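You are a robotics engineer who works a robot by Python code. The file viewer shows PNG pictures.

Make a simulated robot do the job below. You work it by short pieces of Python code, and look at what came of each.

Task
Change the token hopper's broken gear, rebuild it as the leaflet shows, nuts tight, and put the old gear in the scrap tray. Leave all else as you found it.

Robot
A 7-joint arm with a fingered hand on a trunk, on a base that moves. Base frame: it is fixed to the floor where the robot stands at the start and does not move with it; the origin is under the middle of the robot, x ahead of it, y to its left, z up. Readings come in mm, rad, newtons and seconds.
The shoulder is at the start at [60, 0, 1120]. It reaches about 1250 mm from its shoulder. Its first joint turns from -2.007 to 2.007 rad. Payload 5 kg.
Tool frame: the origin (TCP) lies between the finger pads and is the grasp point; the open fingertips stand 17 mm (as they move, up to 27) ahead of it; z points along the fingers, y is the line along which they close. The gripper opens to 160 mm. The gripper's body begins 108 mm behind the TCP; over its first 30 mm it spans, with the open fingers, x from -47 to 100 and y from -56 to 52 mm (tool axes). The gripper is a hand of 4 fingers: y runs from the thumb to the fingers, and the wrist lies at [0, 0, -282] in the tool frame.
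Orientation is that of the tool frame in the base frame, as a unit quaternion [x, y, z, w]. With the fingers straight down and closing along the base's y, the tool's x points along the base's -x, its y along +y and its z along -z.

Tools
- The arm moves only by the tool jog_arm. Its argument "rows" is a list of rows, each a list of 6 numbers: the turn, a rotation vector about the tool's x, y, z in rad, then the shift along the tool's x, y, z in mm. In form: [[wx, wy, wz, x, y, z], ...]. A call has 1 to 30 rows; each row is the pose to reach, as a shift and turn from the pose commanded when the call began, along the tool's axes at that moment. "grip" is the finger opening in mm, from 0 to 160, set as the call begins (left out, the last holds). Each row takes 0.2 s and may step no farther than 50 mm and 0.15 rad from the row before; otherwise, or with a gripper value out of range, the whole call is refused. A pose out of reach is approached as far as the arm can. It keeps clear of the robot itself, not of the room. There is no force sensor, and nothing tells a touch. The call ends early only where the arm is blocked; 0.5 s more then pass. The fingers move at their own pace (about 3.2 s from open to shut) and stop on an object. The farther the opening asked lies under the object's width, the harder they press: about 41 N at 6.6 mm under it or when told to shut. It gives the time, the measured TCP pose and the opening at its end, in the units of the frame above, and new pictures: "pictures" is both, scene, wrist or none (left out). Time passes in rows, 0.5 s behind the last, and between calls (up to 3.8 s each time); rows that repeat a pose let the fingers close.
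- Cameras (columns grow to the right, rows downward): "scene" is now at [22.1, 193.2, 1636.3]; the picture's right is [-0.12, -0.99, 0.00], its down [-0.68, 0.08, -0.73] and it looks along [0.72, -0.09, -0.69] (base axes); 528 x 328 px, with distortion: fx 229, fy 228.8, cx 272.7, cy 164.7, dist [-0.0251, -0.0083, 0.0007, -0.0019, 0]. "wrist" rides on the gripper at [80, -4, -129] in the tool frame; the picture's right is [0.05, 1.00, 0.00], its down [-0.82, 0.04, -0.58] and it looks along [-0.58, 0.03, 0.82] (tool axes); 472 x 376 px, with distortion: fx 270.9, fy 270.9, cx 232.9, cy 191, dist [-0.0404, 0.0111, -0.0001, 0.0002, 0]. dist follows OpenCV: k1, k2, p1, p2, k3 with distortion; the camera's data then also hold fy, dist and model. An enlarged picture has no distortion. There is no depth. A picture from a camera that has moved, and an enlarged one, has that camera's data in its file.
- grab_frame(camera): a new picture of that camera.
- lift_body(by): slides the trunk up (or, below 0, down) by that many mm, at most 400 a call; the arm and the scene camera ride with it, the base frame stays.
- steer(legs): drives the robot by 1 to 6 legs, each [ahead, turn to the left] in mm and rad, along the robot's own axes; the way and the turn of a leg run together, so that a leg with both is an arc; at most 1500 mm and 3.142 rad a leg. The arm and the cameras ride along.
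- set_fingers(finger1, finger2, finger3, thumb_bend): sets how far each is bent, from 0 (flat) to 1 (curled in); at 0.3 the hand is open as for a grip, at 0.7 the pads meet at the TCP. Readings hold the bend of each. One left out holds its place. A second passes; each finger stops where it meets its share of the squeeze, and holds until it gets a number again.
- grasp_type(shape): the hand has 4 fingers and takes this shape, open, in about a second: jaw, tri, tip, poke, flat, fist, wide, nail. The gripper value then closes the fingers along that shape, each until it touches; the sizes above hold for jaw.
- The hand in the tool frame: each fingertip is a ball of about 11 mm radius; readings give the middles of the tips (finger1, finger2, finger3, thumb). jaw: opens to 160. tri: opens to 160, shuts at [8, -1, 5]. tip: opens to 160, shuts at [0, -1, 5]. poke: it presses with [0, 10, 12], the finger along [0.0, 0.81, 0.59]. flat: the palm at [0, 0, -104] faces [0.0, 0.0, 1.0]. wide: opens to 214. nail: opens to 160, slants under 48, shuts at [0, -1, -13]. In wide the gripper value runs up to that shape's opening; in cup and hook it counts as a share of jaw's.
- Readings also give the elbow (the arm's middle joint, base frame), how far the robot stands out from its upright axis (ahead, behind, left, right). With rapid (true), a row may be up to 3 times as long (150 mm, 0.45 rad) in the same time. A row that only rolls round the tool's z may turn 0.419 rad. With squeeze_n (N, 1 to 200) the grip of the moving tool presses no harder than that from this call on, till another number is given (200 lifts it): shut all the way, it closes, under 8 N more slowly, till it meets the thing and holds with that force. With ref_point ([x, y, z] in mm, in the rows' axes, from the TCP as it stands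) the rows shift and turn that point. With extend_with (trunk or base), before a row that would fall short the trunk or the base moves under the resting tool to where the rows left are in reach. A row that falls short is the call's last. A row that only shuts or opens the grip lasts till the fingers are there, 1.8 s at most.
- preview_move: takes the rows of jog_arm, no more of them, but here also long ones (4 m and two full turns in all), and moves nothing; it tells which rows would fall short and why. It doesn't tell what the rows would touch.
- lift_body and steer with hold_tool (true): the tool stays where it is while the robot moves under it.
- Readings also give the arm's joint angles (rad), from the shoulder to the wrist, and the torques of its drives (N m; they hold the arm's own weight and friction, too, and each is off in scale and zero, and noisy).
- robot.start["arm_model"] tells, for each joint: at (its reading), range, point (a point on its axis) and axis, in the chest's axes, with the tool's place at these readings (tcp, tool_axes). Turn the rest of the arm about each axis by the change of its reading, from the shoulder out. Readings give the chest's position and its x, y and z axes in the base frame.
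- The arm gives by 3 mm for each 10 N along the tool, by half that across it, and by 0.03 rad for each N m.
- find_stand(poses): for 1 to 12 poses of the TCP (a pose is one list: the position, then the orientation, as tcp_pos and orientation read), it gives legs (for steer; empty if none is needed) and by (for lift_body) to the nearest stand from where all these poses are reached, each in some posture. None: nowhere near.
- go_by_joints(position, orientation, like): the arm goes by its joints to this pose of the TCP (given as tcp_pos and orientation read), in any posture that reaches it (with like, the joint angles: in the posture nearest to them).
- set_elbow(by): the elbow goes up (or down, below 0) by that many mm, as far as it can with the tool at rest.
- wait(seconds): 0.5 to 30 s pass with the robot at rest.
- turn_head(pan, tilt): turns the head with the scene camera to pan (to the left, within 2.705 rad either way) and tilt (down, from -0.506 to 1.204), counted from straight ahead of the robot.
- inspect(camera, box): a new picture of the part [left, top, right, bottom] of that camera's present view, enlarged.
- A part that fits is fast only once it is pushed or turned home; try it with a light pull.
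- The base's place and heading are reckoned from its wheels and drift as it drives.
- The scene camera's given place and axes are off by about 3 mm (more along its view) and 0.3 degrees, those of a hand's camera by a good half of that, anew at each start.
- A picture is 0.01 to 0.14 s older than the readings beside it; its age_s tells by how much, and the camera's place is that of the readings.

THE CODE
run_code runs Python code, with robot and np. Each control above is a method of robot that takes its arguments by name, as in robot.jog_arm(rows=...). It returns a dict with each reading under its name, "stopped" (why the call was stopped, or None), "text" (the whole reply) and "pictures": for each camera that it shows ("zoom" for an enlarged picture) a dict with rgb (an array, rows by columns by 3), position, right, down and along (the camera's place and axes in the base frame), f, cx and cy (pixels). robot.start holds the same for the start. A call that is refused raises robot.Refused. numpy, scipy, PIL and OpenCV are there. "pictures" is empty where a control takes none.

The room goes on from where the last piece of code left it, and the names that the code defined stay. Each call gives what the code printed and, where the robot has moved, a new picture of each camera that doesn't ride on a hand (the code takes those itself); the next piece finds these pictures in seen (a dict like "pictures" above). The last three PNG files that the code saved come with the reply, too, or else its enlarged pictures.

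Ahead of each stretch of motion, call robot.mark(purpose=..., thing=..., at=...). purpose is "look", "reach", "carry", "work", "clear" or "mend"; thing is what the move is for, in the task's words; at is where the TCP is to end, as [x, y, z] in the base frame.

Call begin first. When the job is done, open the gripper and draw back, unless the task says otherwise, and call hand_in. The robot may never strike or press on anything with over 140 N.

Request:
begin()

```text
The code runs in /workdir/runs/start0.
time_s: 0.0
tcp_pos: [671.9, -188.8, 1092.9]
orientation: [0.0, 1.0, 0.0, 0.0]
gripper_width: 160.1
shape: jaw
bend: [0.3, 0.3, 0.3, 0.3]
fingertips: [[30.1, 90.1, 5.9], [0.3, 89.9, 6.4], [-29.9, 89.7, 7.5], [0.0, -92.1, 3.5]]
joint angles: [0.609, 0.393, 0.394, 1.728, -0.169, 1.054, -1.73]
joint torques: [-0.69, -46.07, 3.66, -20.53, -0.26, -0.04, 0.43]
elbow: [257.0, -118.6, 1565.7]
trunk travel left (down, up): [-475.0, 515.0]
robot x, y, heading: [1.2, -1.9, -0.004]
stands out: [728.0, 310.0, 350.0, 350.0]
chest position: [-0.6, 0.4, 1119.9]
chest axes: [[1.0, 0.0, -0.0001], [0.0, 1.0, 0.0], [0.0001, 0.0, 1.0]]
head pan, tilt: [-0.122, 0.757]
at 0 s; pictures: scene
```

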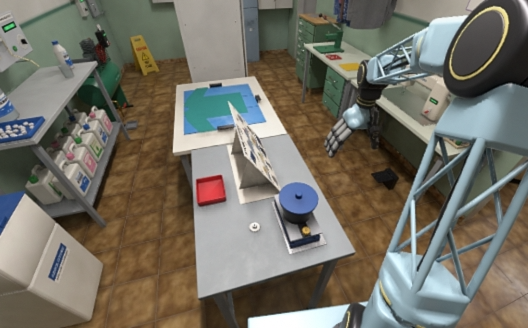

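```python
from PIL import Image
import json
def sv(p,name):
    Image.fromarray(np.asarray(p['rgb']).astype('uint8')).save(name)
print({k:v for k,v in robot.start.items() if k not in('pictures','text')})
r=robot.inspect(camera='scene',box=[180,130,360,270]); print(r['text'])
p=r['pictures']['zoom']; print({k:v for k,v in p.items() if k!='rgb'},p['rgb'].shape)
sv(p,'a.png')
r=robot.inspect(camera='scene',box=[260,175,340,260]);sv(r['pictures']['zoom'],'b.png')
r=robot.inspect(camera='scene',box=[215,95,305,205]);sv(r['pictures']['zoom'],'c.png')
```

```text
{'stopped': None, 'time_s': 0.0, 'tcp_pos': [671.9, -188.8, 1092.9], 'orientation': [0.0, 1.0, 0.0, 0.0], 'gripper_width': 160.1, 'shape': 'jaw', 'bend': [0.3, 0.3, 0.3, 0.3], 'fingertips': [[30.1, 90.1, 5.9], [0.3, 89.9, 6.4], [-29.9, 89.7, 7.5], [0.0, -92.1, 3.5]], 'joint angles': [0.609, 0.393, 0.394, 1.728, -0.169, 1.054, -1.73], 'joint torques': [-0.69, -46.07, 3.66, -20.53, -0.26, -0.04, 0.43], 'elbow': [257.0, -118.6, 1565.7], 'trunk travel left (down, up)': [-475.0, 515.0], 'robot x, y, heading': [1.2, -1.9, -0.004], 'stands out': [728.0, 310.0, 350.0, 350.0], 'chest position': [-0.6, 0.4, 1119.9], 'chest axes': [[1.0, 0.0, -0.0001], [0.0, 1.0, 0.0], [0.0001, 0.0, 1.0]], 'head pan, tilt': [-0.122, 0.757], 'arm_model': {'at': [0.60929, 0.39305, 0.39462, 1.72718, -0.16895, 1.05488, -1.72892], 'range': [[-1.95477, 1.95477], [-0.31416, 2.70526], [-2.56563, 2.56563], [0.03491, 2.56563], [-2.86234, 2.86234], [-2.00713, 2.00713], [-3.00197, 3.00197]], 'point': [[59.9, 0.0, -99.9], [59.9, 0.0, 0.1], [106.9, -32.8, 138.4], [256.4, -116.8, 446.0], [402.7, -147.5, 410.3], [671.9, -190.2, 255.8], [671.9, -190.2, 185.8]], 'axis': [[0.0001, 0.0, -1.0], [0.5722, 0.8201, 0.0], [0.314, -0.2191, 0.9238], [0.237, 0.9603, 0.1472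], [0.8592, -0.1365, -0.4931], [0.1574, 0.9875, 0.0009], [0.0005, 0.0009, -1.0]], 'slides': [False, False, False, False, False, False, False], 'tcp': [672.0, -190.0, -25.9], 'tool_axes': [[-1.0, 0.0, -0.0005], [0.0, 1.0, 0.0009], [0.0005, 0.0009, -1.0]]}}
2.32 times; it has an f, cx and cy of its own
{'position': array([  22.1,  193.2, 1636.3]), 'right': array([-0.1212, -0.9926,  0.    ]), 'down': array([-0.6819,  0.0833, -0.7267]), 'along': array([ 0.7213, -0.0881, -0.687 ]), 'f': 531.7, 'cx': 269.6, 'cy': 81.0, 'age_s': 0.101} (328, 528, 3)
at 0 s; pictures: a.png, b.png, c.png
```

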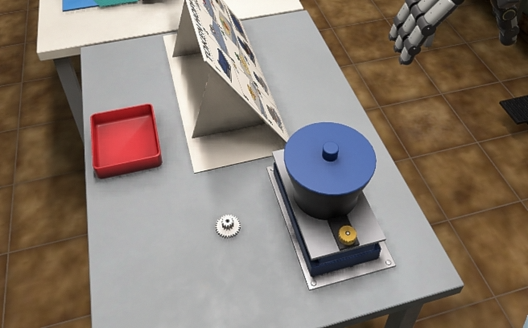

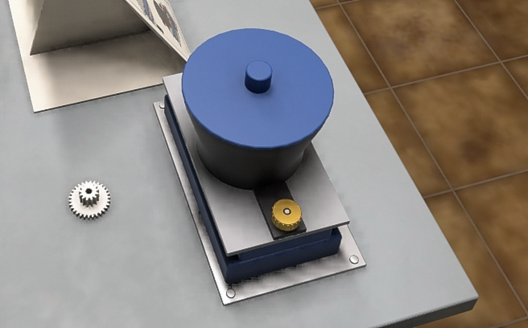

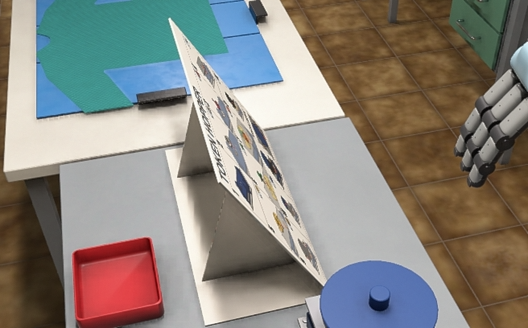

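```python
r=robot.grab_frame(camera='wrist'); p=r['pictures']['wrist']; w0=p
print({k:v for k,v in p.items() if k!='rgb'},p['rgb'].shape)
Image.fromarray(p['rgb']).resize((944,752),Image.LANCZOS).save('a.png')
r=robot.grab_frame(camera='scene'); p=r['pictures']['scene']; s0=p
print({k:v for k,v in p.items() if k!='rgb'},p['rgb'].shape)
Image.fromarray(p['rgb']).resize((1056,656),Image.LANCZOS).save('b.png')
```

```text
{'position': array([ 590.7, -194.8, 1222.6]), 'right': array([-5.100e-02,  9.987e-01,  8.000e-04]), 'down': array([0.815 , 0.0411, 0.578 ]), 'along': array([ 0.5772,  0.0301, -0.816 ]), 'f': 270.9, 'cx': 232.9, 'cy': 191.0, 'fy': 270.9, 'dist': array([-0.0404,  0.0111, -0.0001,  0.0002,  0.    ]), 'model': 'radial', 'age_s': 0.087} (376, 472, 3)
{'position': array([  22.1,  193.2, 1636.3]), 'right': array([-0.1212, -0.9926,  0.    ]), 'down': array([-0.6819,  0.0833, -0.7267]), 'along': array([ 0.7213, -0.0881, -0.687 ]), 'f': 229.0, 'cx': 272.7, 'cy': 164.7, 'fy': 228.8, 'dist': array([-0.0251, -0.0083,  0.0007, -0.0019,  0.    ]), 'model': 'radial', 'age_s': 0.101} (328, 528, 3)
at 0 s; pictures: a.png, b.png
```

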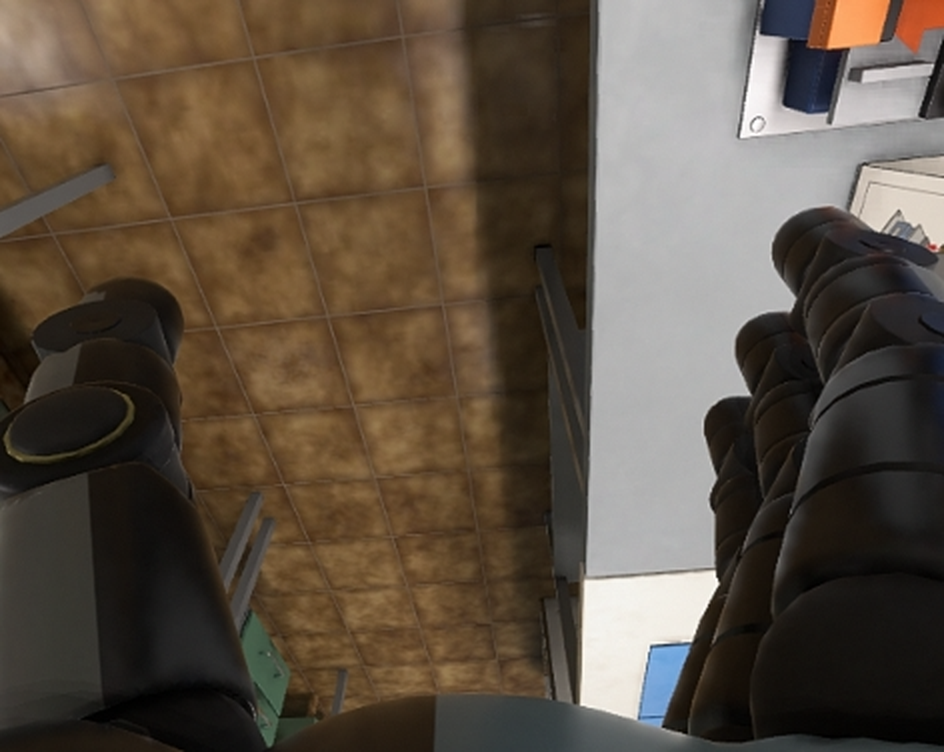

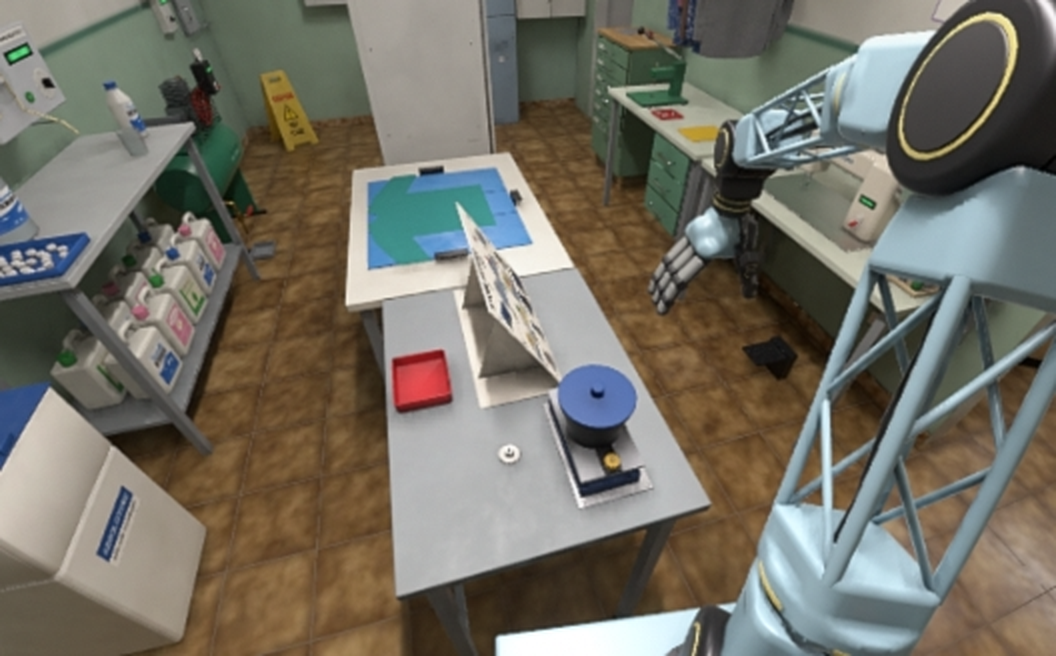

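```python
import cv2
from scipy.spatial.transform import Rotation as Rot
np.set_printoptions(precision=2,suppress=True,linewidth=160)
def ray(p,u,v):
    f=p['f'];fy=p.get('fy',f)
    if p.get('dist') is not None:
        K=np.array([[f,0,p['cx']],[0,fy,p['cy']],[0,0,1.]])
        x,y=cv2.undistortPoints(np.array([[[u,v]]],float),K,np.array(p['dist'],float))[0,0]
    else: x,y=(u-p['cx'])/f,(v-p['cy'])/fy
    d=np.array(p['along'])+x*np.array(p['right'])+y*np.array(p['down'])
    return np.array(p['position'],float),d/np.linalg.norm(d)
def onz(p,u,v,z):
    o,d=ray(p,u,v); return o+d*(z-o[2])/d[2]
def proj(p,P):
    P=np.atleast_2d(np.array(P,float))-np.array(p['position'])
    c=np.stack([P@np.array(p['right']),P@np.array(p['down']),P@np.array(p['along'])],1)
    f=p['f'];fy=p.get('fy',f)
    K=np.array([[f,0,p['cx']],[0,fy,p['cy']],[0,0,1.]])
    d=np.array(p['dist'],float) if p.get('dist') is not None else np.zeros(5)
    return cv2.projectPoints(c,np.zeros(3),np.zeros(3),K,d)[0][:,0]
def tri(*obs):
    A=np.zeros((3,3));b=np.zeros(3);rs=[]
    for p,u,v in obs:
        o,d=ray(p,u,v);M=np.eye(3)-np.outer(d,d);A+=M;b+=M@o;rs.append((o,M))
    X=np.linalg.solve(A,b)
    return X,[round(float(np.linalg.norm(M@(X-o))),2) for o,M in rs]
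print(tri((s0,574/2,267/2),(w0,586/2,576/2)))
X,_=tri((s0,574/2,267/2),(w0,586/2,576/2)); zt=X[2]
for n,(u,v) in dict(nl=(397,596),nr=(710,505),fl=(383,300),fr=(574,267),gear=(510,454),tray=(421,380),hb1=(580,507),hb2=(651,489),hb3=(545,404),lf=(480,408)).items():
    print(n,onz(s0,u/2,v/2,zt))
print('w',onz(w0,370,68,zt),onz(w0,298,0,zt))
for n,(u,v) in dict(leg=(607,207),drawer=(672,236),pedal=(770,360),legL=(208,452),boxL=(180,640),leg_nr=(620,615)).items():
    print(n,onz(s0,u/2,v/2,0))
print(onz(w0,55,86,0),onz(w0,128,248,0),onz(w0,271,123,0))
for n,(u,v) in dict(b1=(607,88),b2=(760,215),b3=(880,305)).items():
    print(n,onz(s0,u/2,v/2,760))
```

```text
(array([1124.84,  -27.21,  839.08]), [5.0, 5.0])
nl [279.11 397.2  839.08]
nr [ 362.61 -149.54  839.08]
fl [1028.74  515.75  839.08]
fr [1116.36  -25.92  839.08]
gear [512.77 203.36 839.08]
tray [727.27 391.45 839.08]
hb1 [389.01  85.35 839.08]
hb2 [406.64 -51.7  839.08]
hb3 [626.02 120.26 839.08]
lf [632.34 259.9  839.08]
w [652.62  -8.81 839.08] [ 584.09 -118.44  839.08]
leg [2975.6  -620.26    0.  ]
drawer [2539.08 -965.74    0.  ]
pedal [ 1390.53 -1083.01     0.  ]
legL [1181.13 1444.54    0.  ]
boxL [ 488.18 1272.46    0.  ]
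leg_nr [408.66 -92.34   0.  ]
[ 928.64 -962.03    0.  ] [1947.6  -813.32    0.  ] [1054.57    9.48    0.  ]
b1 [3144.6  -589.85  760.  ]
b2 [1477.97 -815.78  760.  ]
b3 [ 926.87 -935.2   760.  ]
at 0 s; pictures: none, as the robot has not moved
```

```python
def zoom(cam,box,name=None):
    p=robot.inspect(camera=cam,box=[int(b) for b in box])['pictures']['zoom']
    if name: sv(p,name)
    return p
th=np.radians(9.3); ex=np.array([np.cos(th),np.sin(th),0]); ey=np.array([-np.sin(th),np.cos(th),0])
def onplane(p,u,v,P,n):
    o,d=ray(p,u,v); return o+d*((P-o)@n)/(d@n)
A=onz(s0,559/2,383/2,zt); print(A, onz(w0,863/2,165/2,zt))
A=onz(w0,863/2,165/2,zt)
B=onplane(s0,470/2,252/2,A,ex); print(B)
C=onplane(s0,457/2,203/2,B,ey); print(C)
z1=zoom('wrist',[340,0,472,105],'a.png')
z2=zoom('scene',[225,95,290,200],'b.png')
z3=zoom('scene',[211,200,299,254],'c.png')
```

```text
[680.62  81.85 839.08] [665.34  83.14 839.08]
[ 640.08  237.39 1229.53]
[ 759.33  256.92 1252.79]
at 0 s; pictures: a.png, b.png, c.png
```

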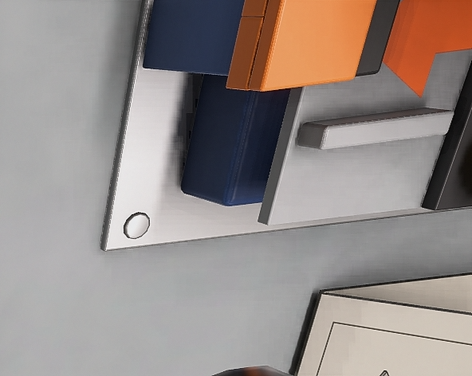

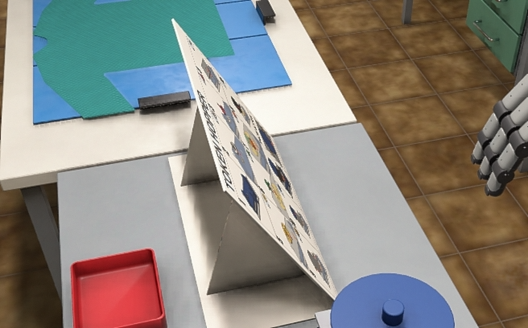

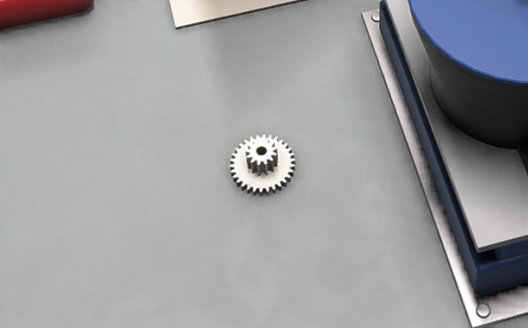

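```python
A=onz(z1,320,291,zt+3);print(A)
B=onplane(z2,222,187,A,ex); print(B)
C=onplane(z2,173,19,B,np.array([0,0,1.])); print(C, np.degrees(np.arctan2(*(C-B)[[1,0]])))
up=(B-A);Hh=np.linalg.norm(up);up/=Hh; W=np.linalg.norm(C-B); rt=(C-B)/W
print(Hh,W,up,np.cross(rt,up))
def unwarp(p,O,ax,ay,w,h,s=2):
    xs,ys=np.meshgrid(np.arange(int(w*s))/s,np.arange(int(h*s))/s)
    P=O+xs.reshape(-1,1)*ax+ys.reshape(-1,1)*ay
    P=P-np.array(p['position'])
    c=np.stack([P@np.array(p['right']),P@np.array(p['down']),P@np.array(p['along'])],1)
    x=c[:,0]/c[:,2];y=c[:,1]/c[:,2]
    if p.get('dist') is not None:
        k1,k2,p1,p2,k3=p['dist'];r2=x*x+y*y;k=1+k1*r2+k2*r2**2+k3*r2**3
        x,y=x*k+2*p1*x*y+p2*(r2+2*x*x),y*k+p1*(r2+2*y*y)+2*p2*x*y
    u=(x*p['f']+p['cx']).reshape(xs.shape).astype('float32');v=(y*p.get('fy',p['f'])+p['cy']).reshape(xs.shape).astype('float32')
    return cv2.remap(np.asarray(p['rgb']),u,v,cv2.INTER_CUBIC)
Image.fromarray(unwarp(z2,B-rt*10+up*10,rt,-up,W+20,Hh+20)).save('a.png')
```

```text
[663.73  79.49 842.08]
[ 640.83  219.34 1107.19]
[1043.54  281.56 1107.19] 8.782784440653076
300.6057639651427 407.485105691078 [-0.08  0.47  0.88] [ 0.13 -0.87  0.47]
at 0 s; pictures: a.png
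```

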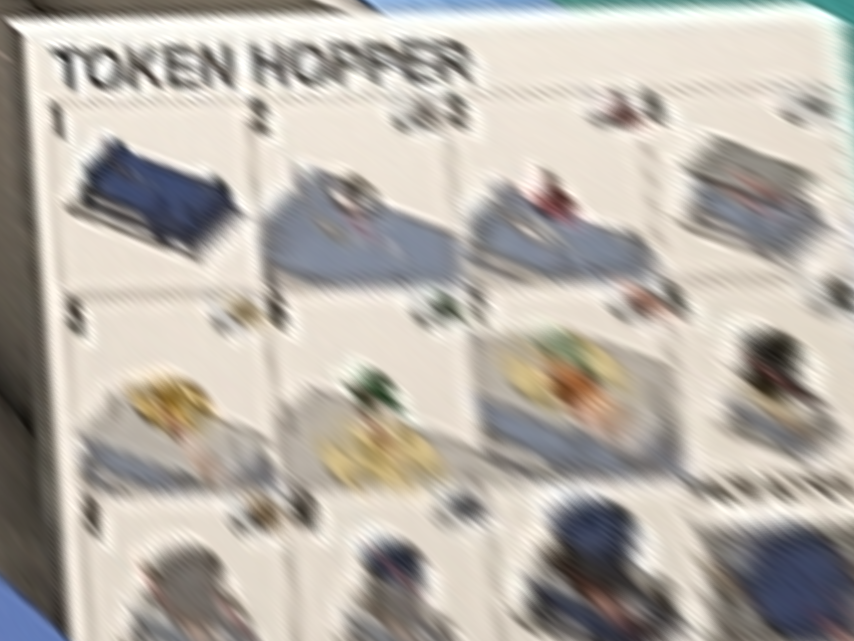

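```python
from scipy.spatial.transform import Slerp
from scipy.optimize import least_squares
AM=robot.start['arm_model']
def fk(q,chest=np.array([-0.6,0.4,1119.9])):
    R=np.eye(3);t=np.zeros(3);pts=[]
    for i in range(7):
        a=np.array(AM['axis'][i]);a=a/np.linalg.norm(a);pt=np.array(AM['point'][i])
        pts.append(R@pt+t+chest)
        Ri=Rot.from_rotvec(a*(q[i]-AM['at'][i])).as_matrix()
        t=R@(pt-Ri@pt)+t;R=R@Ri
    return R@np.array(AM['tcp'])+t+chest, R@np.array(AM['tool_axes']).T, pts
LO=np.array(AM['range'])[:,0];HI=np.array(AM['range'])[:,1]
def ik(P,R,q0,chest=np.array([-0.6,0.4,1119.9])):
    def res(q):
        p,r,_=fk(q,chest);return np.r_[(p-P),300*Rot.from_matrix(r@R.T).as_rotvec(),2*(q-q0)]
    s=least_squares(res,np.clip(q0,LO+.01,HI-.01),bounds=(LO,HI));return s.x,np.linalg.norm(s.fun[:6])
S={'P':np.array(robot.start['tcp_pos']),'R':Rot.from_quat(robot.start['orientation']).as_matrix(),'last':robot.start}
def rows_for(wps,step=40,astep=0.12,ease=True):
    # wps: list of (P,R); one flowing polyline from the commanded pose
    P0,R0=S['P'],S['R'];pts=[(P0,R0)]+[(np.array(p,float),r) for p,r in wps]
    c=[0]
    for (a,ra),(b,rb) in zip(pts[:-1],pts[1:]):
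        c.append(c[-1]+max(np.linalg.norm(b-a)/step,Rot.from_matrix(ra.T@rb).magnitude()/astep,1e-6))
    rows=[]
    for i,((a,ra),(b,rb)) in enumerate(zip(pts[:-1],pts[1:])):
        n=max(1,int(np.ceil(c[i+1]-c[i]-1e-6)));rv=Rot.from_matrix(ra.T@rb).as_rotvec()
        for k in range(1,n+1):
            s=k/n;p=a+(b-a)*s;r=ra@Rot.from_rotvec(rv*s).as_matrix()
            rows.append([float(x) for x in np.r_[Rot.from_matrix(R0.T@r).as_rotvec(),R0.T@(p-P0)]])
    return rows
def show(r):
    R=Rot.from_quat(r['orientation']).as_matrix()
    print('t',r['time_s'],'stop',r['stopped'],'tcp',r['tcp_pos'],'err',np.array(r['tcp_pos'])-S['P'],'rerr',np.round(Rot.from_matrix(R@S['R'].T).as_rotvec(),3),'w',r['gripper_width'],'q',r['joint angles'])
def run_rows(rows,**kw):
    r=robot.jog_arm(rows=rows,**kw)
    l=np.array(rows[-1]);S['P']=S['P']+S['R']@l[3:];S['R']=S['R']@Rot.from_rotvec(l[:3]).as_matrix();S['last']=r
    show(r)
    if r['stopped']: print(r['text'])
    return r
def go(wps,step=40,astep=0.12,**kw):
    return run_rows(rows_for(wps,step,astep),**kw)
def prev(wps):
    print(robot.preview_move(rows=rows_for(wps))['text'])
def down(yaw_deg):
    return Rot.from_euler('z',yaw_deg,degrees=True).as_matrix()@np.diag([-1.,1,-1])
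Rw=Rot.from_quat(robot.start['orientation']).as_matrix()
CAMP=Rw.T@(w0['position']-np.array(robot.start['tcp_pos']));CAMR=Rw.T@np.array([w0['right'],w0['down'],w0['along']]).T
print(CAMP,CAMR)
ctr=(A+C)/2; print(ctr)
q0=np.array(robot.start['joint angles'])
dirc=np.array([-0.12,-0.8,0.58]);dirc/=np.linalg.norm(dirc);pc=ctr+420*dirc
al=-dirc
for roll in range(-30,100,15):
    dn=np.array([1.,0,0]);dn-=al*(dn@al);dn/=np.linalg.norm(dn)
    dn=Rot.from_rotvec(-al*np.radians(roll)).apply(dn)
    Rc=np.array([np.cross(dn,al),dn,al]).T;R=Rc@CAMR.T;P=pc-R@CAMP
    q,e=ik(P,R,q0);print(roll,P,R[:,2],q,round(e,1),round(Rot.from_matrix(R@Rw.T).magnitude(),2))
```

```text
[  81.2   -6.  -129.7] [[ 0.05 -0.81 -0.58]
 [ 1.    0.04  0.03]
 [-0.   -0.58  0.82]]
[853.64 180.52 974.64]
-30 [ 814.96  -30.13 1134.5 ] [-0.4   0.87 -0.28] [ 0.56  1.16  0.7   0.82  0.5   1.95 -1.21] 0.1 1.32
-15 [ 813.69  -31.11 1132.89] [-0.46  0.8  -0.39] [ 0.51  1.16  0.72  0.73  0.36  2.01 -1.42] 0.1 1.17
0 [ 812.95  -32.3  1131.09] [-0.48  0.71 -0.52] [ 0.52  1.17  0.87  0.71  0.12  2.01 -1.6 ] 0.4 1.05
15 [ 812.79  -33.62 1129.24] [-0.46  0.62 -0.64] [ 0.45  1.07  0.66  0.75  0.16  1.97 -1.92] 0.1 0.98
30 [ 813.22  -34.97 1127.46] [-0.4   0.53 -0.75] [ 0.46  1.    0.66  0.84  0.06  1.86 -2.16] 0.1 0.97
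45 [ 814.21  -36.27 1125.88] [-0.31  0.46 -0.84] [ 0.49  0.91  0.68  0.97 -0.03  1.71 -2.37] 0.0 1.03
60 [ 815.69  -37.42 1124.59] [-0.19  0.39 -0.9 ] [ 0.53  0.83  0.71  1.11 -0.1   1.54 -2.57] 0.0 1.14
75 [ 817.56  -38.35 1123.69] [-0.05  0.34 -0.94] [ 0.6   0.76  0.77  1.25 -0.15  1.34 -2.75] 0.0 1.29
90 [ 819.7   -39.   1123.24] [ 0.1   0.32 -0.94] [ 0.7   0.7   0.87  1.4  -0.21  1.14 -2.92] 0.0 1.47
at 0 s; pictures: none, as the robot has not moved
```

```python
def camat(P,R):
    Rc=R@CAMR
    return dict(position=P+R@CAMP,right=Rc[:,0],down=Rc[:,1],along=Rc[:,2],f=270.9,fy=270.9,cx=232.9,cy=191.,dist=w0['dist'])
free=np.array([[5,5],[467,5],[467,70],[380,100],[360,170],[345,210],[335,340],[135,345],[125,290],[95,230],[95,140],[5,130]],np.float32)
D=A+(C-B)
pts=np.array([a+(b-a)*s for a,b in[(A,B),(B,C),(C,D),(D,A)] for s in np.linspace(0,1,8)])
best=[]
for dx in(-0.3,-0.15,0):
 for dz in(0.5,0.65):
  for dist in(400,450):
   for roll in(0,15,30,45,60,75):
    for pit in(0,6,12):
     dirc=np.array([dx,-0.8,dz]);dirc/=np.linalg.norm(dirc);pc=ctr+dist*dirc;al=-dirc
     dn=np.array([1.,0,0]);dn-=al*(dn@al);dn/=np.linalg.norm(dn);dn=Rot.from_rotvec(-al*np.radians(roll)).apply(dn)
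     Rc=np.array([np.cross(dn,al),dn,al]).T@Rot.from_euler('x',-pit,degrees=True).as_matrix();R=Rc@CAMR.T;P=pc-R@CAMP
     uv=proj(camat(P,R),pts);m=min(cv2.pointPolygonTest(free,(float(u),float(v)),True) for u,v in uv)
     if m>0:
        q,e=ik(P,R,q0)
        best.append((np.abs(q-q0).sum(),m,dx,dz,dist,roll,pit,P,R,q,e))
best.sort(key=lambda b:b[0])
for b in best[:14]: print(np.array(b[:7]),b[7],b[9],round(b[10],1))
```

```text
[  2.46   1.6   -0.3    0.65 450.    15.     6.  ] [ 777.13  -40.03 1158.51] [ 0.65  0.81  0.69  1.19  0.24  1.59 -1.95] 0.0
[  2.47   4.4   -0.3    0.65 400.    15.     0.  ] [ 776.22   -2.07 1122.32] [ 0.57  0.86  0.67  1.17  0.2   1.61 -1.93] 0.0
[  2.48   5.51  -0.3    0.65 400.     0.     0.  ] [ 776.38   -0.67 1124.11] [ 0.59  0.91  0.67  1.15  0.31  1.66 -1.73] 0.0
[  2.51  18.55  -0.3    0.65 450.    15.     0.  ] [ 762.25  -39.33 1152.59] [ 0.61  0.83  0.67  1.16  0.21  1.68 -1.95] 0.0
[  2.55  16.13  -0.3    0.65 450.     0.     0.  ] [ 762.41  -37.93 1154.38] [ 0.63  0.87  0.66  1.13  0.32  1.73 -1.75] 0.0
[  2.59   4.88  -0.3    0.5  400.    15.     0.  ] [ 770.46  -17.22 1097.61] [ 0.65  0.91  0.71  1.22  0.25  1.57 -2.01] 0.0
[  2.65  10.42  -0.3    0.5  400.     0.     0.  ] [ 770.61  -16.05 1099.56] [ 0.66  0.96  0.7   1.2   0.36  1.63 -1.82] 0.0
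[  2.68   2.42  -0.3    0.5  450.     0.     6.  ] [ 770.75  -60.53 1127.36] [ 0.74  0.91  0.71  1.22  0.39  1.6  -1.84] 0.0
[  2.71  19.48  -0.3    0.5  450.    15.     0.  ] [ 755.3   -57.62 1122.86] [ 0.7   0.88  0.7   1.21  0.26  1.64 -2.03] 0.0
[  2.75  21.12  -0.3    0.5  450.     0.     0.  ] [ 755.46  -56.46 1124.81] [ 0.71  0.93  0.7   1.19  0.36  1.7  -1.83] 0.0
[  3.21   8.05  -0.15   0.65 450.    15.     6.  ] [ 817.57  -46.1  1163.44] [ 0.51  0.99  0.66  0.82  0.18  1.87 -1.9 ] 0.1
[  3.24   7.06  -0.15   0.65 400.    15.     0.  ] [ 809.44   -8.62 1127.64] [ 0.44  1.02  0.65  0.84  0.15  1.88 -1.9 ] 0.1
[  3.25   5.    -0.15   0.5  450.     0.     6.  ] [ 814.38  -68.33 1132.23] [ 0.58  1.09  0.7   0.82  0.32  1.89 -1.73] 0.1
[  3.26   1.97  -0.15   0.5  450.    15.     6.  ] [ 813.68  -67.24 1133.76] [ 0.58  1.04  0.7   0.86  0.22  1.84 -1.97] 0.1
at 0 s; pictures: none, as the robot has not moved
```

```python
b=best[3];P,R=b[7],b[8]
robot.mark(purpose='look',thing='leaflet',at=[float(x) for x in P])
r=go([(P,R)],pictures='both')
w1=r['pictures']['wrist'];s1=r['pictures']['scene']
Image.fromarray(w1['rgb']).resize((944,752),Image.LANCZOS).save('a.png')
Image.fromarray(unwarp(w1,B-rt*30+up*30,rt,-up,W+60,Hh+60)).save('b.png')
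```

```text
t 2.1 stop None tcp [762.0, -40.8, 1152.9] err [-0.25 -1.47  0.31] rerr [0. 0. 0.] w 160.1 q [0.599, 0.815, 0.628, 1.157, 0.229, 1.688, -1.969]
at 2 s; pictures: scene, a.png, b.png
```

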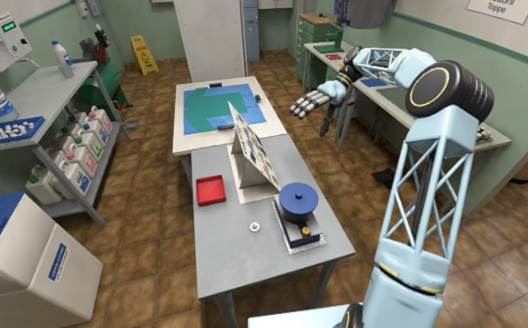

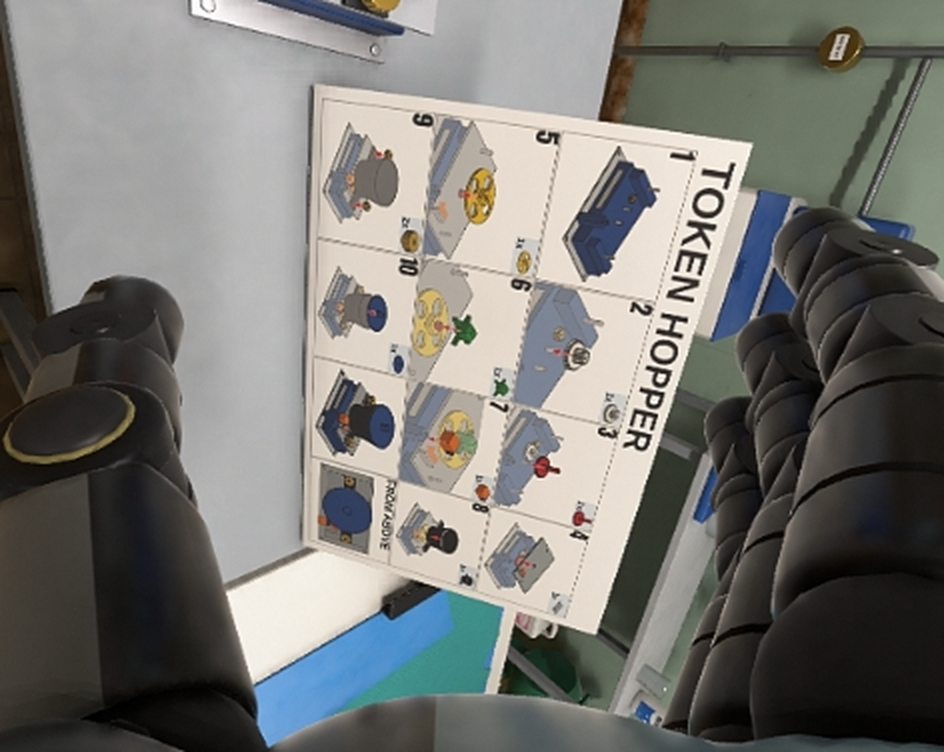

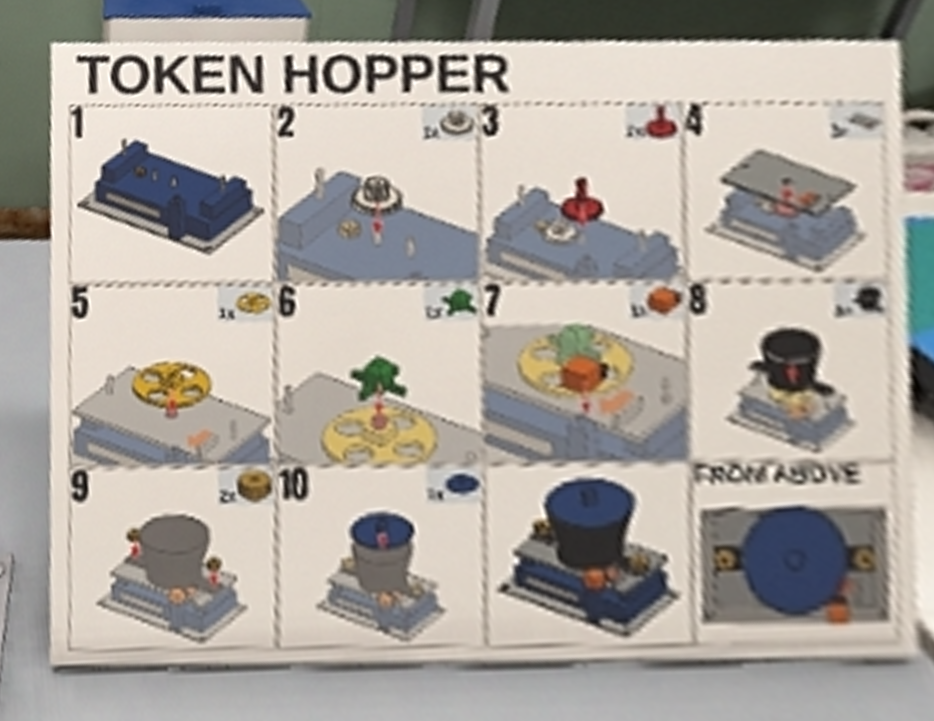

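```python
O=B-rt*30+up*30
xs=[68,276,483,688,895];ys=[103,283,463,650]
panels={}
for i in range(3):
    for j in range(4):
        o=O+rt*(xs[j]-4)/2-up*(ys[i]-4)/2;w=(xs[j+1]-xs[j]+8)/2;h=(ys[i+1]-ys[i]+8)/2
        uv=proj(w1,[o,o+rt*w,o-up*h,o+rt*w-up*h]);lo=uv.min(0)-1;hi=uv.max(0)+1
        z=zoom('wrist',[lo[0],lo[1],hi[0]+1,hi[1]+1])
        panels[i*4+j+1]=cv2.resize(unwarp(z,o,rt,-up,w,h,s=6),(640,560))
for k,n in enumerate('abc'):
    Image.fromarray(np.vstack([np.hstack([panels[k*4+1],panels[k*4+2]]),np.hstack([panels[k*4+3],panels[k*4+4]])])).save(n+'.png')
```

```text
at 2 s; pictures: a.png, b.png, c.png
```

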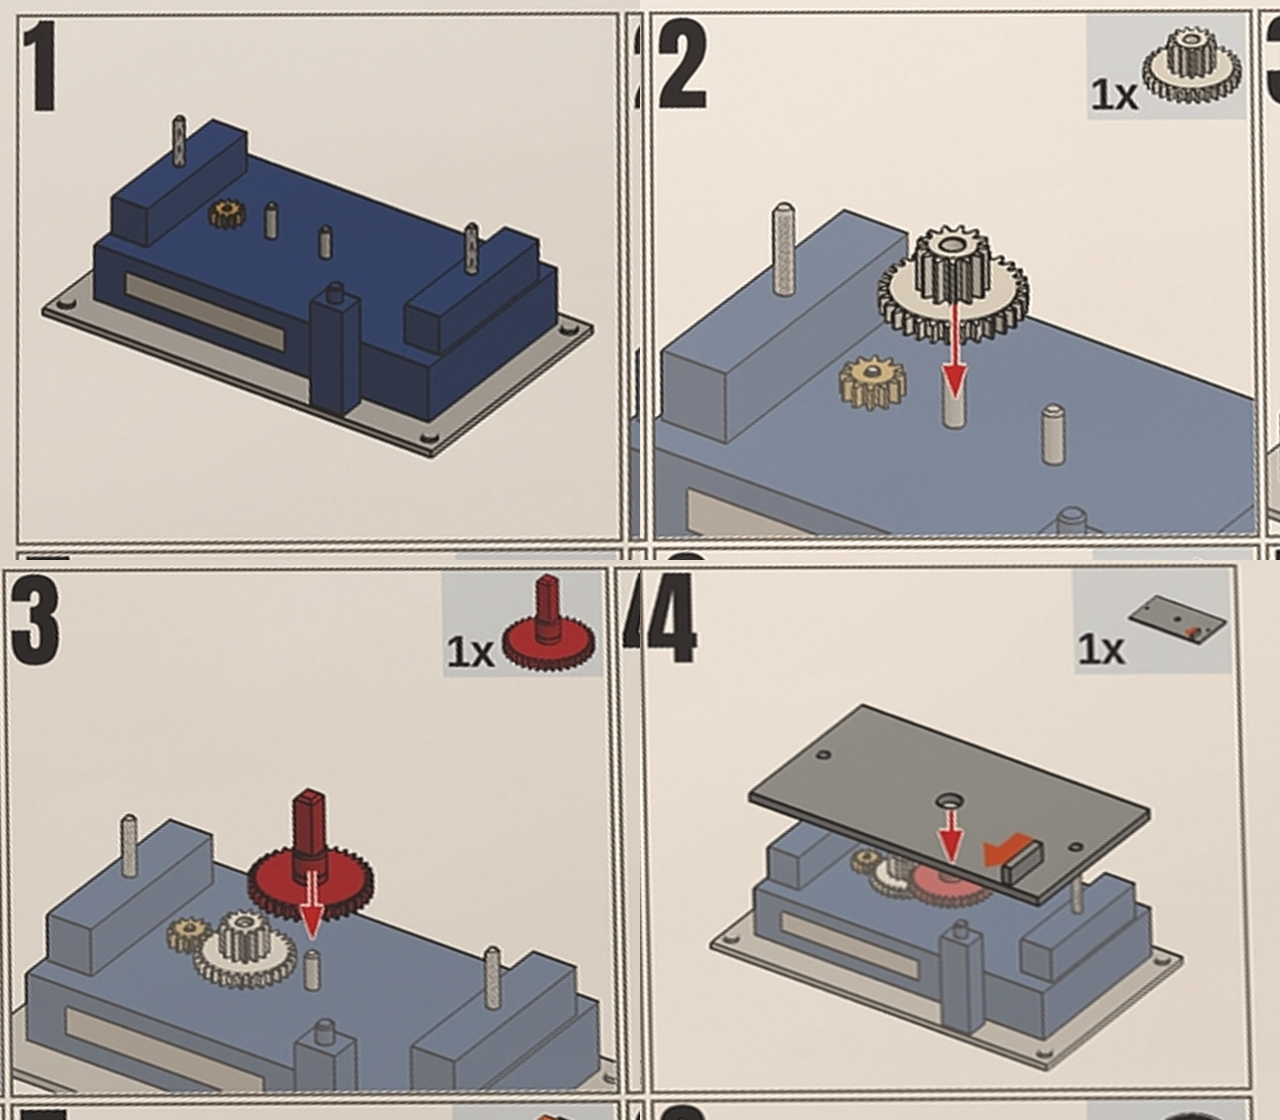

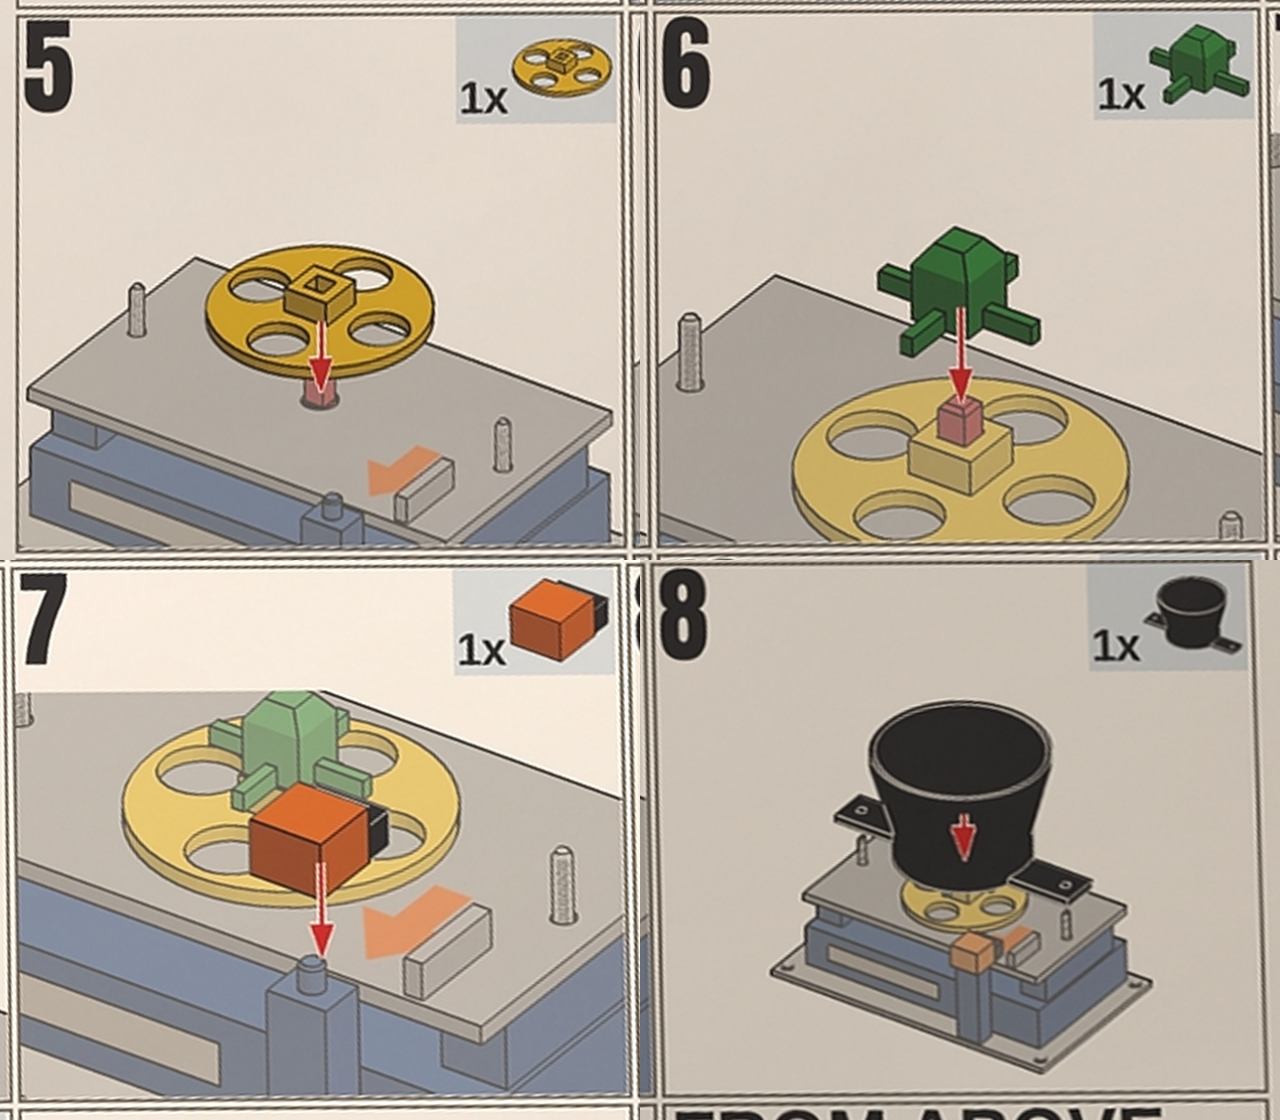

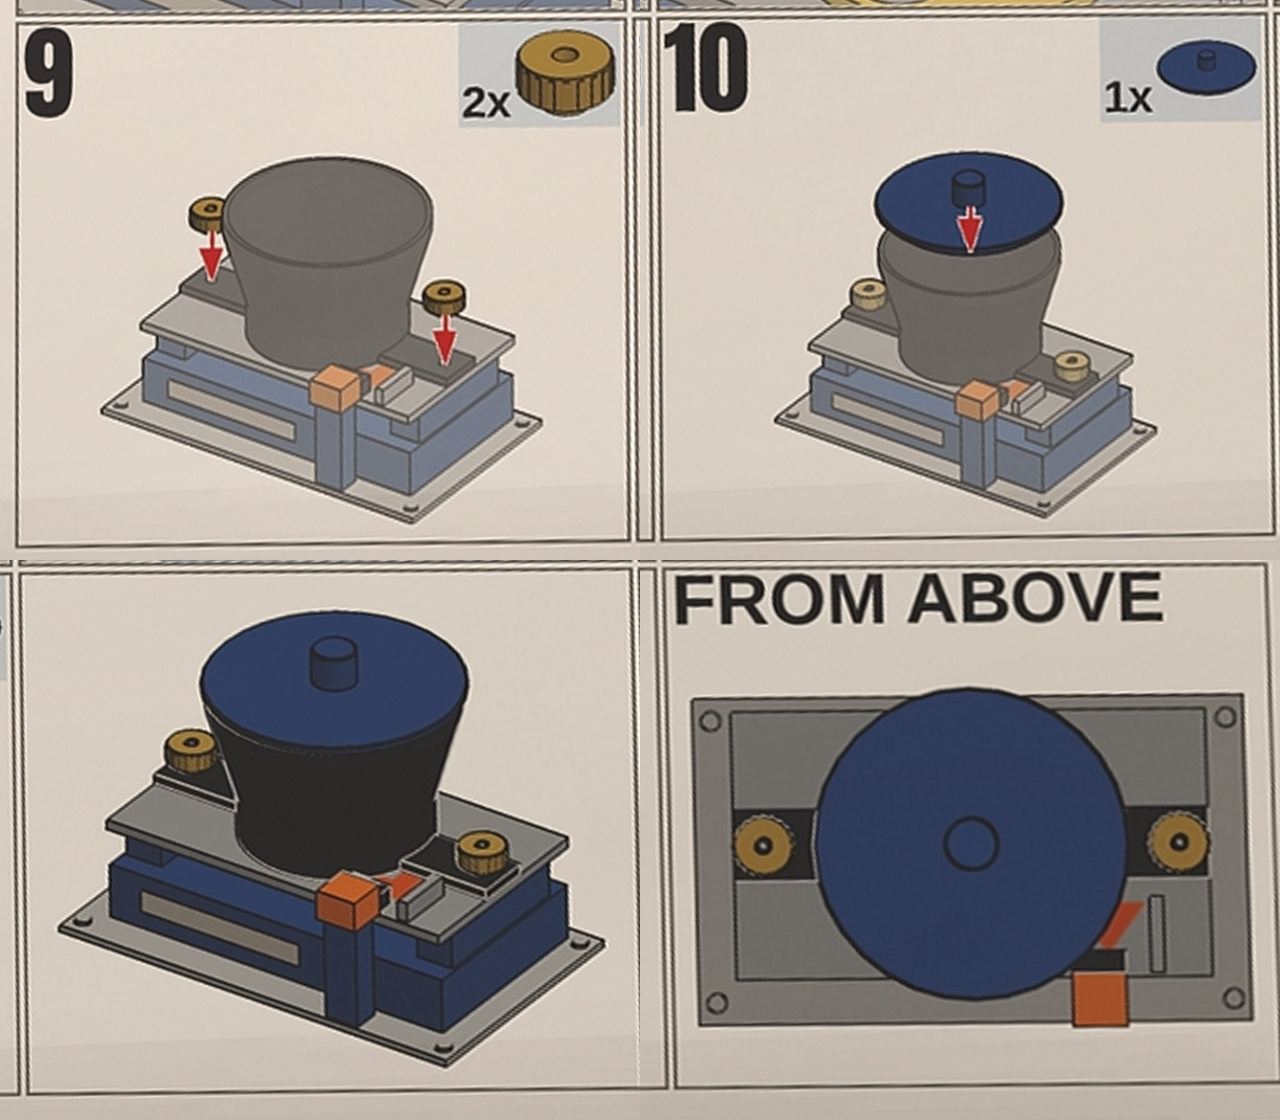

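```python
za=zoom('scene',[262,178,350,233]);zb=zoom('scene',[262,205,350,260])
zc=zoom('wrist',[88,0,228,50])
def up2(p,name,k=2): 
    Image.fromarray(p['rgb']).resize((p['rgb'].shape[1]*k,p['rgb'].shape[0]*k),Image.BICUBIC).save(name)
up2(za,'a.png');up2(zb,'b.png');up2(zc,'c.png')
print(za['f'],zb['f'],zc['f'])
```

```text
1356.8 1345.5 889.0
at 2 s; pictures: a.png, b.png, c.png
```

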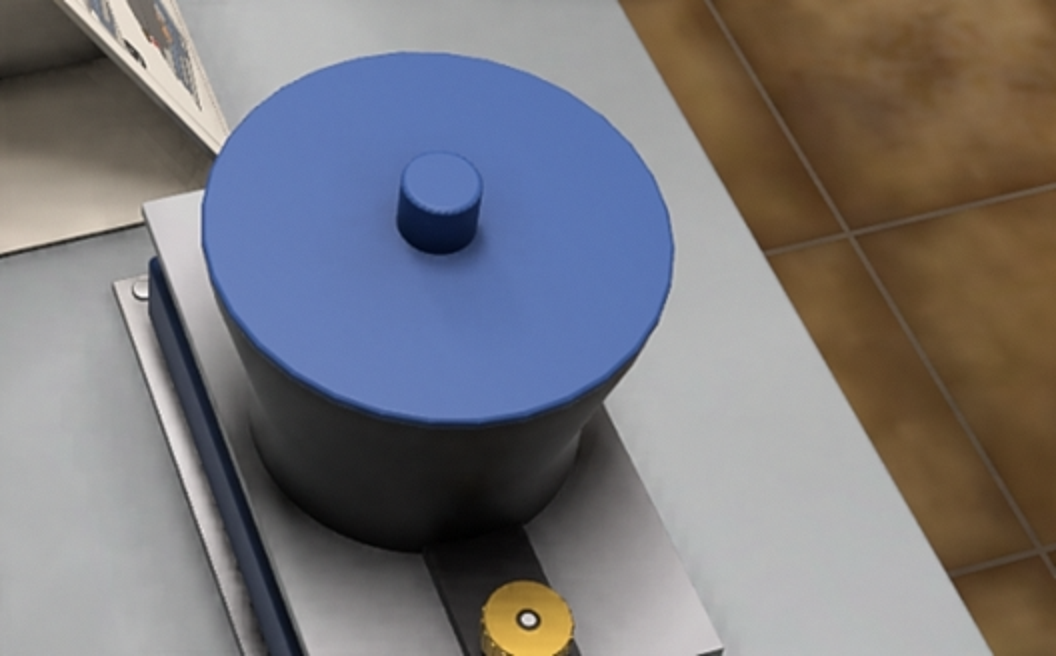

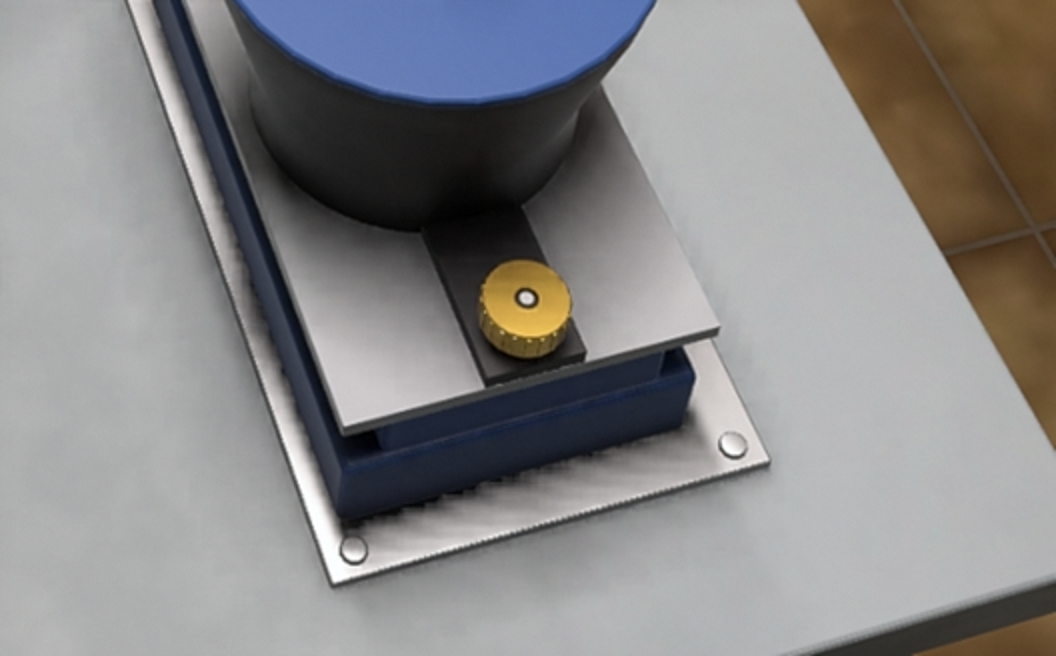

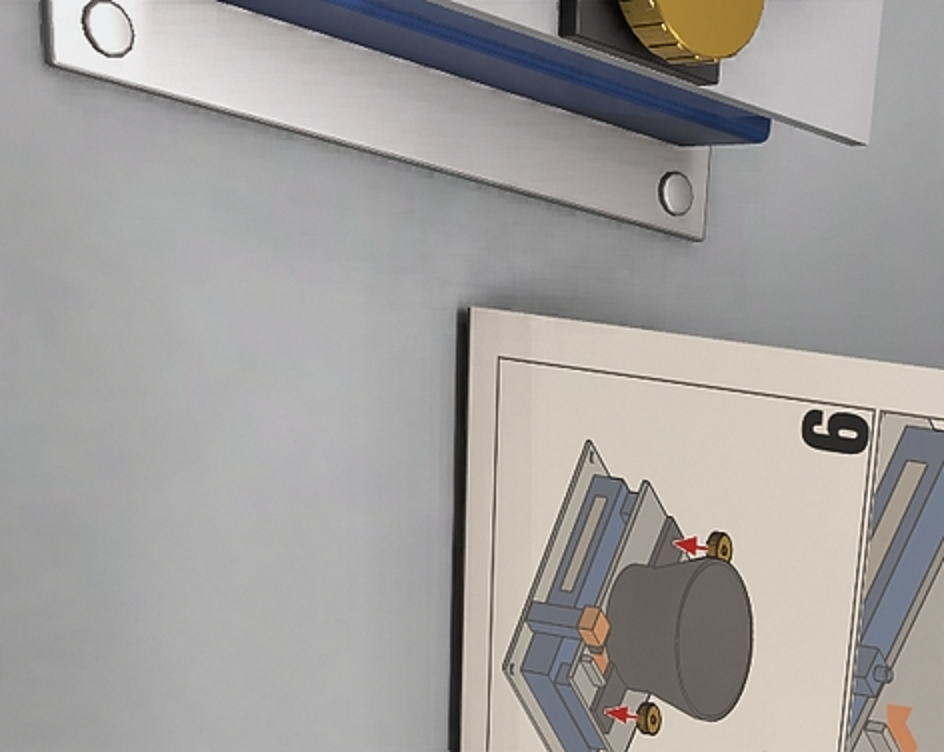

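```python
h=lambda p,u,v:(p,u/2-.25,v/2-.25)
print('baseFR',tri((z1,104,250),h(zc,50,65)))
print('boltFR',tri((z1,137,224),h(zc,109,27)))
print('baseFL',tri(h(za,112,281),h(zc,703,240)))
print('boltFL',tri(h(za,141,290),h(zc,676,193)))
print('deckFL',tri(h(za,143,203),h(zc,866,145)))
print('leaf',tri((z1,320,291),h(zc,470,307)))
Xb=tri(h(za,112,281),h(zc,703,240))[0];Xd=tri(h(za,143,203),h(zc,866,145))[0]
for n,a in dict(baseNL=h(zb,333,583),baseNR=h(zb,770,460),baseFL=h(za,112,281),baseFLw=h(zc,703,240),baseFRw=h(zc,50,65),baseFR=(z1,104,250)).items(): print(n,onz(*a,Xb[2]))
for n,a in dict(NL=h(zb,343,426),NR=h(zb,719,326),FL=h(za,143,203),FR=(z1,268,222)).items(): print('deck',n,onz(*a,Xd[2]))
```

```text
baseFR (array([651.46, -17.26, 854.66]), [0.58, 0.58])
boltFR (array([641.89,  -8.96, 856.49]), [0.37, 0.37])
baseFL (array([624.4 , 128.61, 847.21]), [2.9, 2.9])
boltFL (array([618.25, 118.58, 847.94]), [2.58, 2.58])
deckFL (array([608.59, 119.62, 909.93]), [3.09, 3.09])
leaf (array([661.46,  70.53, 854.19]), [0.2, 0.2])
baseNL [382.58  88.09 847.21]
baseNR [404.97 -54.26 847.21]
baseFL [621.91 126.59 847.21]
baseFLw [625.79 131.5  847.21]
baseFRw [650.26 -15.24 847.21]
baseFR [652.53 -13.04 847.21]
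deck NL [399.79  85.35 909.93]
deck NR [417.83 -31.92 909.93]
deck FL [605.84 117.52 909.93]
deck FR [631.7    4.66 909.93]
at 2 s; pictures: none, as the robot has not moved
```

```python
HY=8.95;H0=np.array([517.,37,0])
def Hm(u,v,z):
    t=np.radians(HY);return H0+np.array([u*np.cos(t)-v*np.sin(t),u*np.sin(t)+v*np.cos(t),z])
def Hinv(P):
    t=np.radians(HY);d=np.array(P)-H0;return np.array([d[0]*np.cos(t)+d[1]*np.sin(t),-d[0]*np.sin(t)+d[1]*np.cos(t),d[2]])
def ori(yaw,tilt=0): # tilt>0: the hand leans toward its camera side (tool +x)
    return down(yaw)@Rot.from_euler('y',-tilt,degrees=True).as_matrix()
print(ori(0,20)[:,2])
def pv(wps):
    P0,R0=S['P'],S['R']
    rows=[[float(x) for x in np.r_[Rot.from_matrix(R0.T@r).as_rotvec(),R0.T@(np.array(p)-P0)]] for p,r in wps]
    r=robot.preview_move(rows=rows);print(r['text'])
pv([(Hm(0,0,1060),ori(HY)),(Hm(-91,0,1030),ori(HY,20)),(Hm(-91,0,925),ori(HY,20)),(Hm(-91,0,925),ori(HY+45,20)),(Hm(-91,0,925),ori(HY-45,20))])
qq=np.array(S['last']['joint angles'])
for dz in(0,-120):
  for u,yaw,t in[(0,0,0),(-91,0,0),(-91,45,0),(-91,0,20),(-91,45,20),(-91,-45,20)]:
    q,e=ik(Hm(u,0,925),ori(HY+yaw,t),q0,np.array([-0.6,0.4,1119.9+dz]));print(dz,u,yaw,t,q,round(e,1))
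# lid: knob top centre and rim from the scene picture, on the hopper's axis
def onaxis(p,u,v,X):
    o,d=ray(p,u,v);s=((X-o)[:2]@d[:2])/(d[:2]@d[:2]);return o+d*s
NL=onz(*h(zb,343,426),910);NR=onz(*h(zb,719,326),910);FL=onz(*h(za,143,203),910);c=(NR+FL)/2;print(c)
print('knob top',onaxis(*h(za,442,182),c),'lid',onaxis(*h(za,438,232),c))
zl=onaxis(*h(za,438,226),c)[2]
print([np.linalg.norm((onz(*h(za,*a),zl)-c)[:2]) for a in[(203,215),(674,250),(415,52),(460,418)]])
zk=onaxis(*h(za,442,182),c)[2];print(np.linalg.norm(onz(*h(za,401,184),zk)-onz(*h(za,483,184),zk)))
print('nut',onaxis(*h(zb,526,298),c-91*ex),onaxis(*h(zb,526,298),c-89*ex))
```

```text
[ 0.34  0.   -0.94]
would fall short: row 2, 3, 4, 5 (row 2: joint 4 at its end (1 is at the shoulder); short by 18.0 mm and 0.07 rad; the last pose is in reach with the trunk moved by -150.0 mm; with extend_with the robot looks for a place from which the rows are in reach)
fingertips at the last pose, as now bent (base frame): [[459.0, 110.0, 910.0], [482.0, 93.0, 921.0], [505.0, 77.0, 931.0], [374.0, -53.0, 922.0]]
0 0 0 0 [ 0.31  0.33  0.43  2.31 -0.27  0.54 -1.39] 0.0
0 -91 0 0 [ 0.39  0.2   0.48  2.52 -0.21  0.46 -1.45] 0.0
0 -91 45 0 [ 0.56  0.22  0.67  2.52 -0.31  0.47 -2.14] 0.0
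0 -91 0 20 [ 0.42  0.15  0.47  2.57 -0.12  0.22 -1.57] 55.3
0 -91 45 20 [ 1.26  0.43  1.21  2.57 -0.32  0.31 -2.33] 24.6
0 -91 -45 20 [-0.01  0.17  0.27  2.57 -0.88  0.41  0.16] 35.6
-120 0 0 0 [ 0.44  0.12  0.55  2.22 -0.09  0.82 -1.56] 0.0
-120 -91 0 0 [ 0.46 -0.07  0.5   2.42  0.05  0.79 -1.72] 0.0
-120 -91 45 0 [ 0.42 -0.07  0.46  2.42  0.04  0.79 -2.5 ] 0.0
-120 -91 0 20 [ 0.33 -0.22  0.32  2.57  0.26  0.49 -1.95] 18.6
-120 -91 45 20 [-0.23 -0.15 -0.38  2.54  0.44  0.62 -3.  ] 0.2
-120 -91 -45 20 [ 0.77 -0.3   0.91  2.57 -0.01  0.51 -0.79] 1.5
[511.79  42.81 910.  ]
knob top [ 511.63   42.29 1023.67] lid [ 511.44   41.69 1000.7 ]
[np.float64(68.46972975136548), np.float64(69.90850323213542), np.float64(68.93895008580914), np.float64(67.55966933996618)]
23.77403334005613
nut [422.01  28.16 931.06] [423.58  27.51 928.28]
at 2 s; pictures: scene
```

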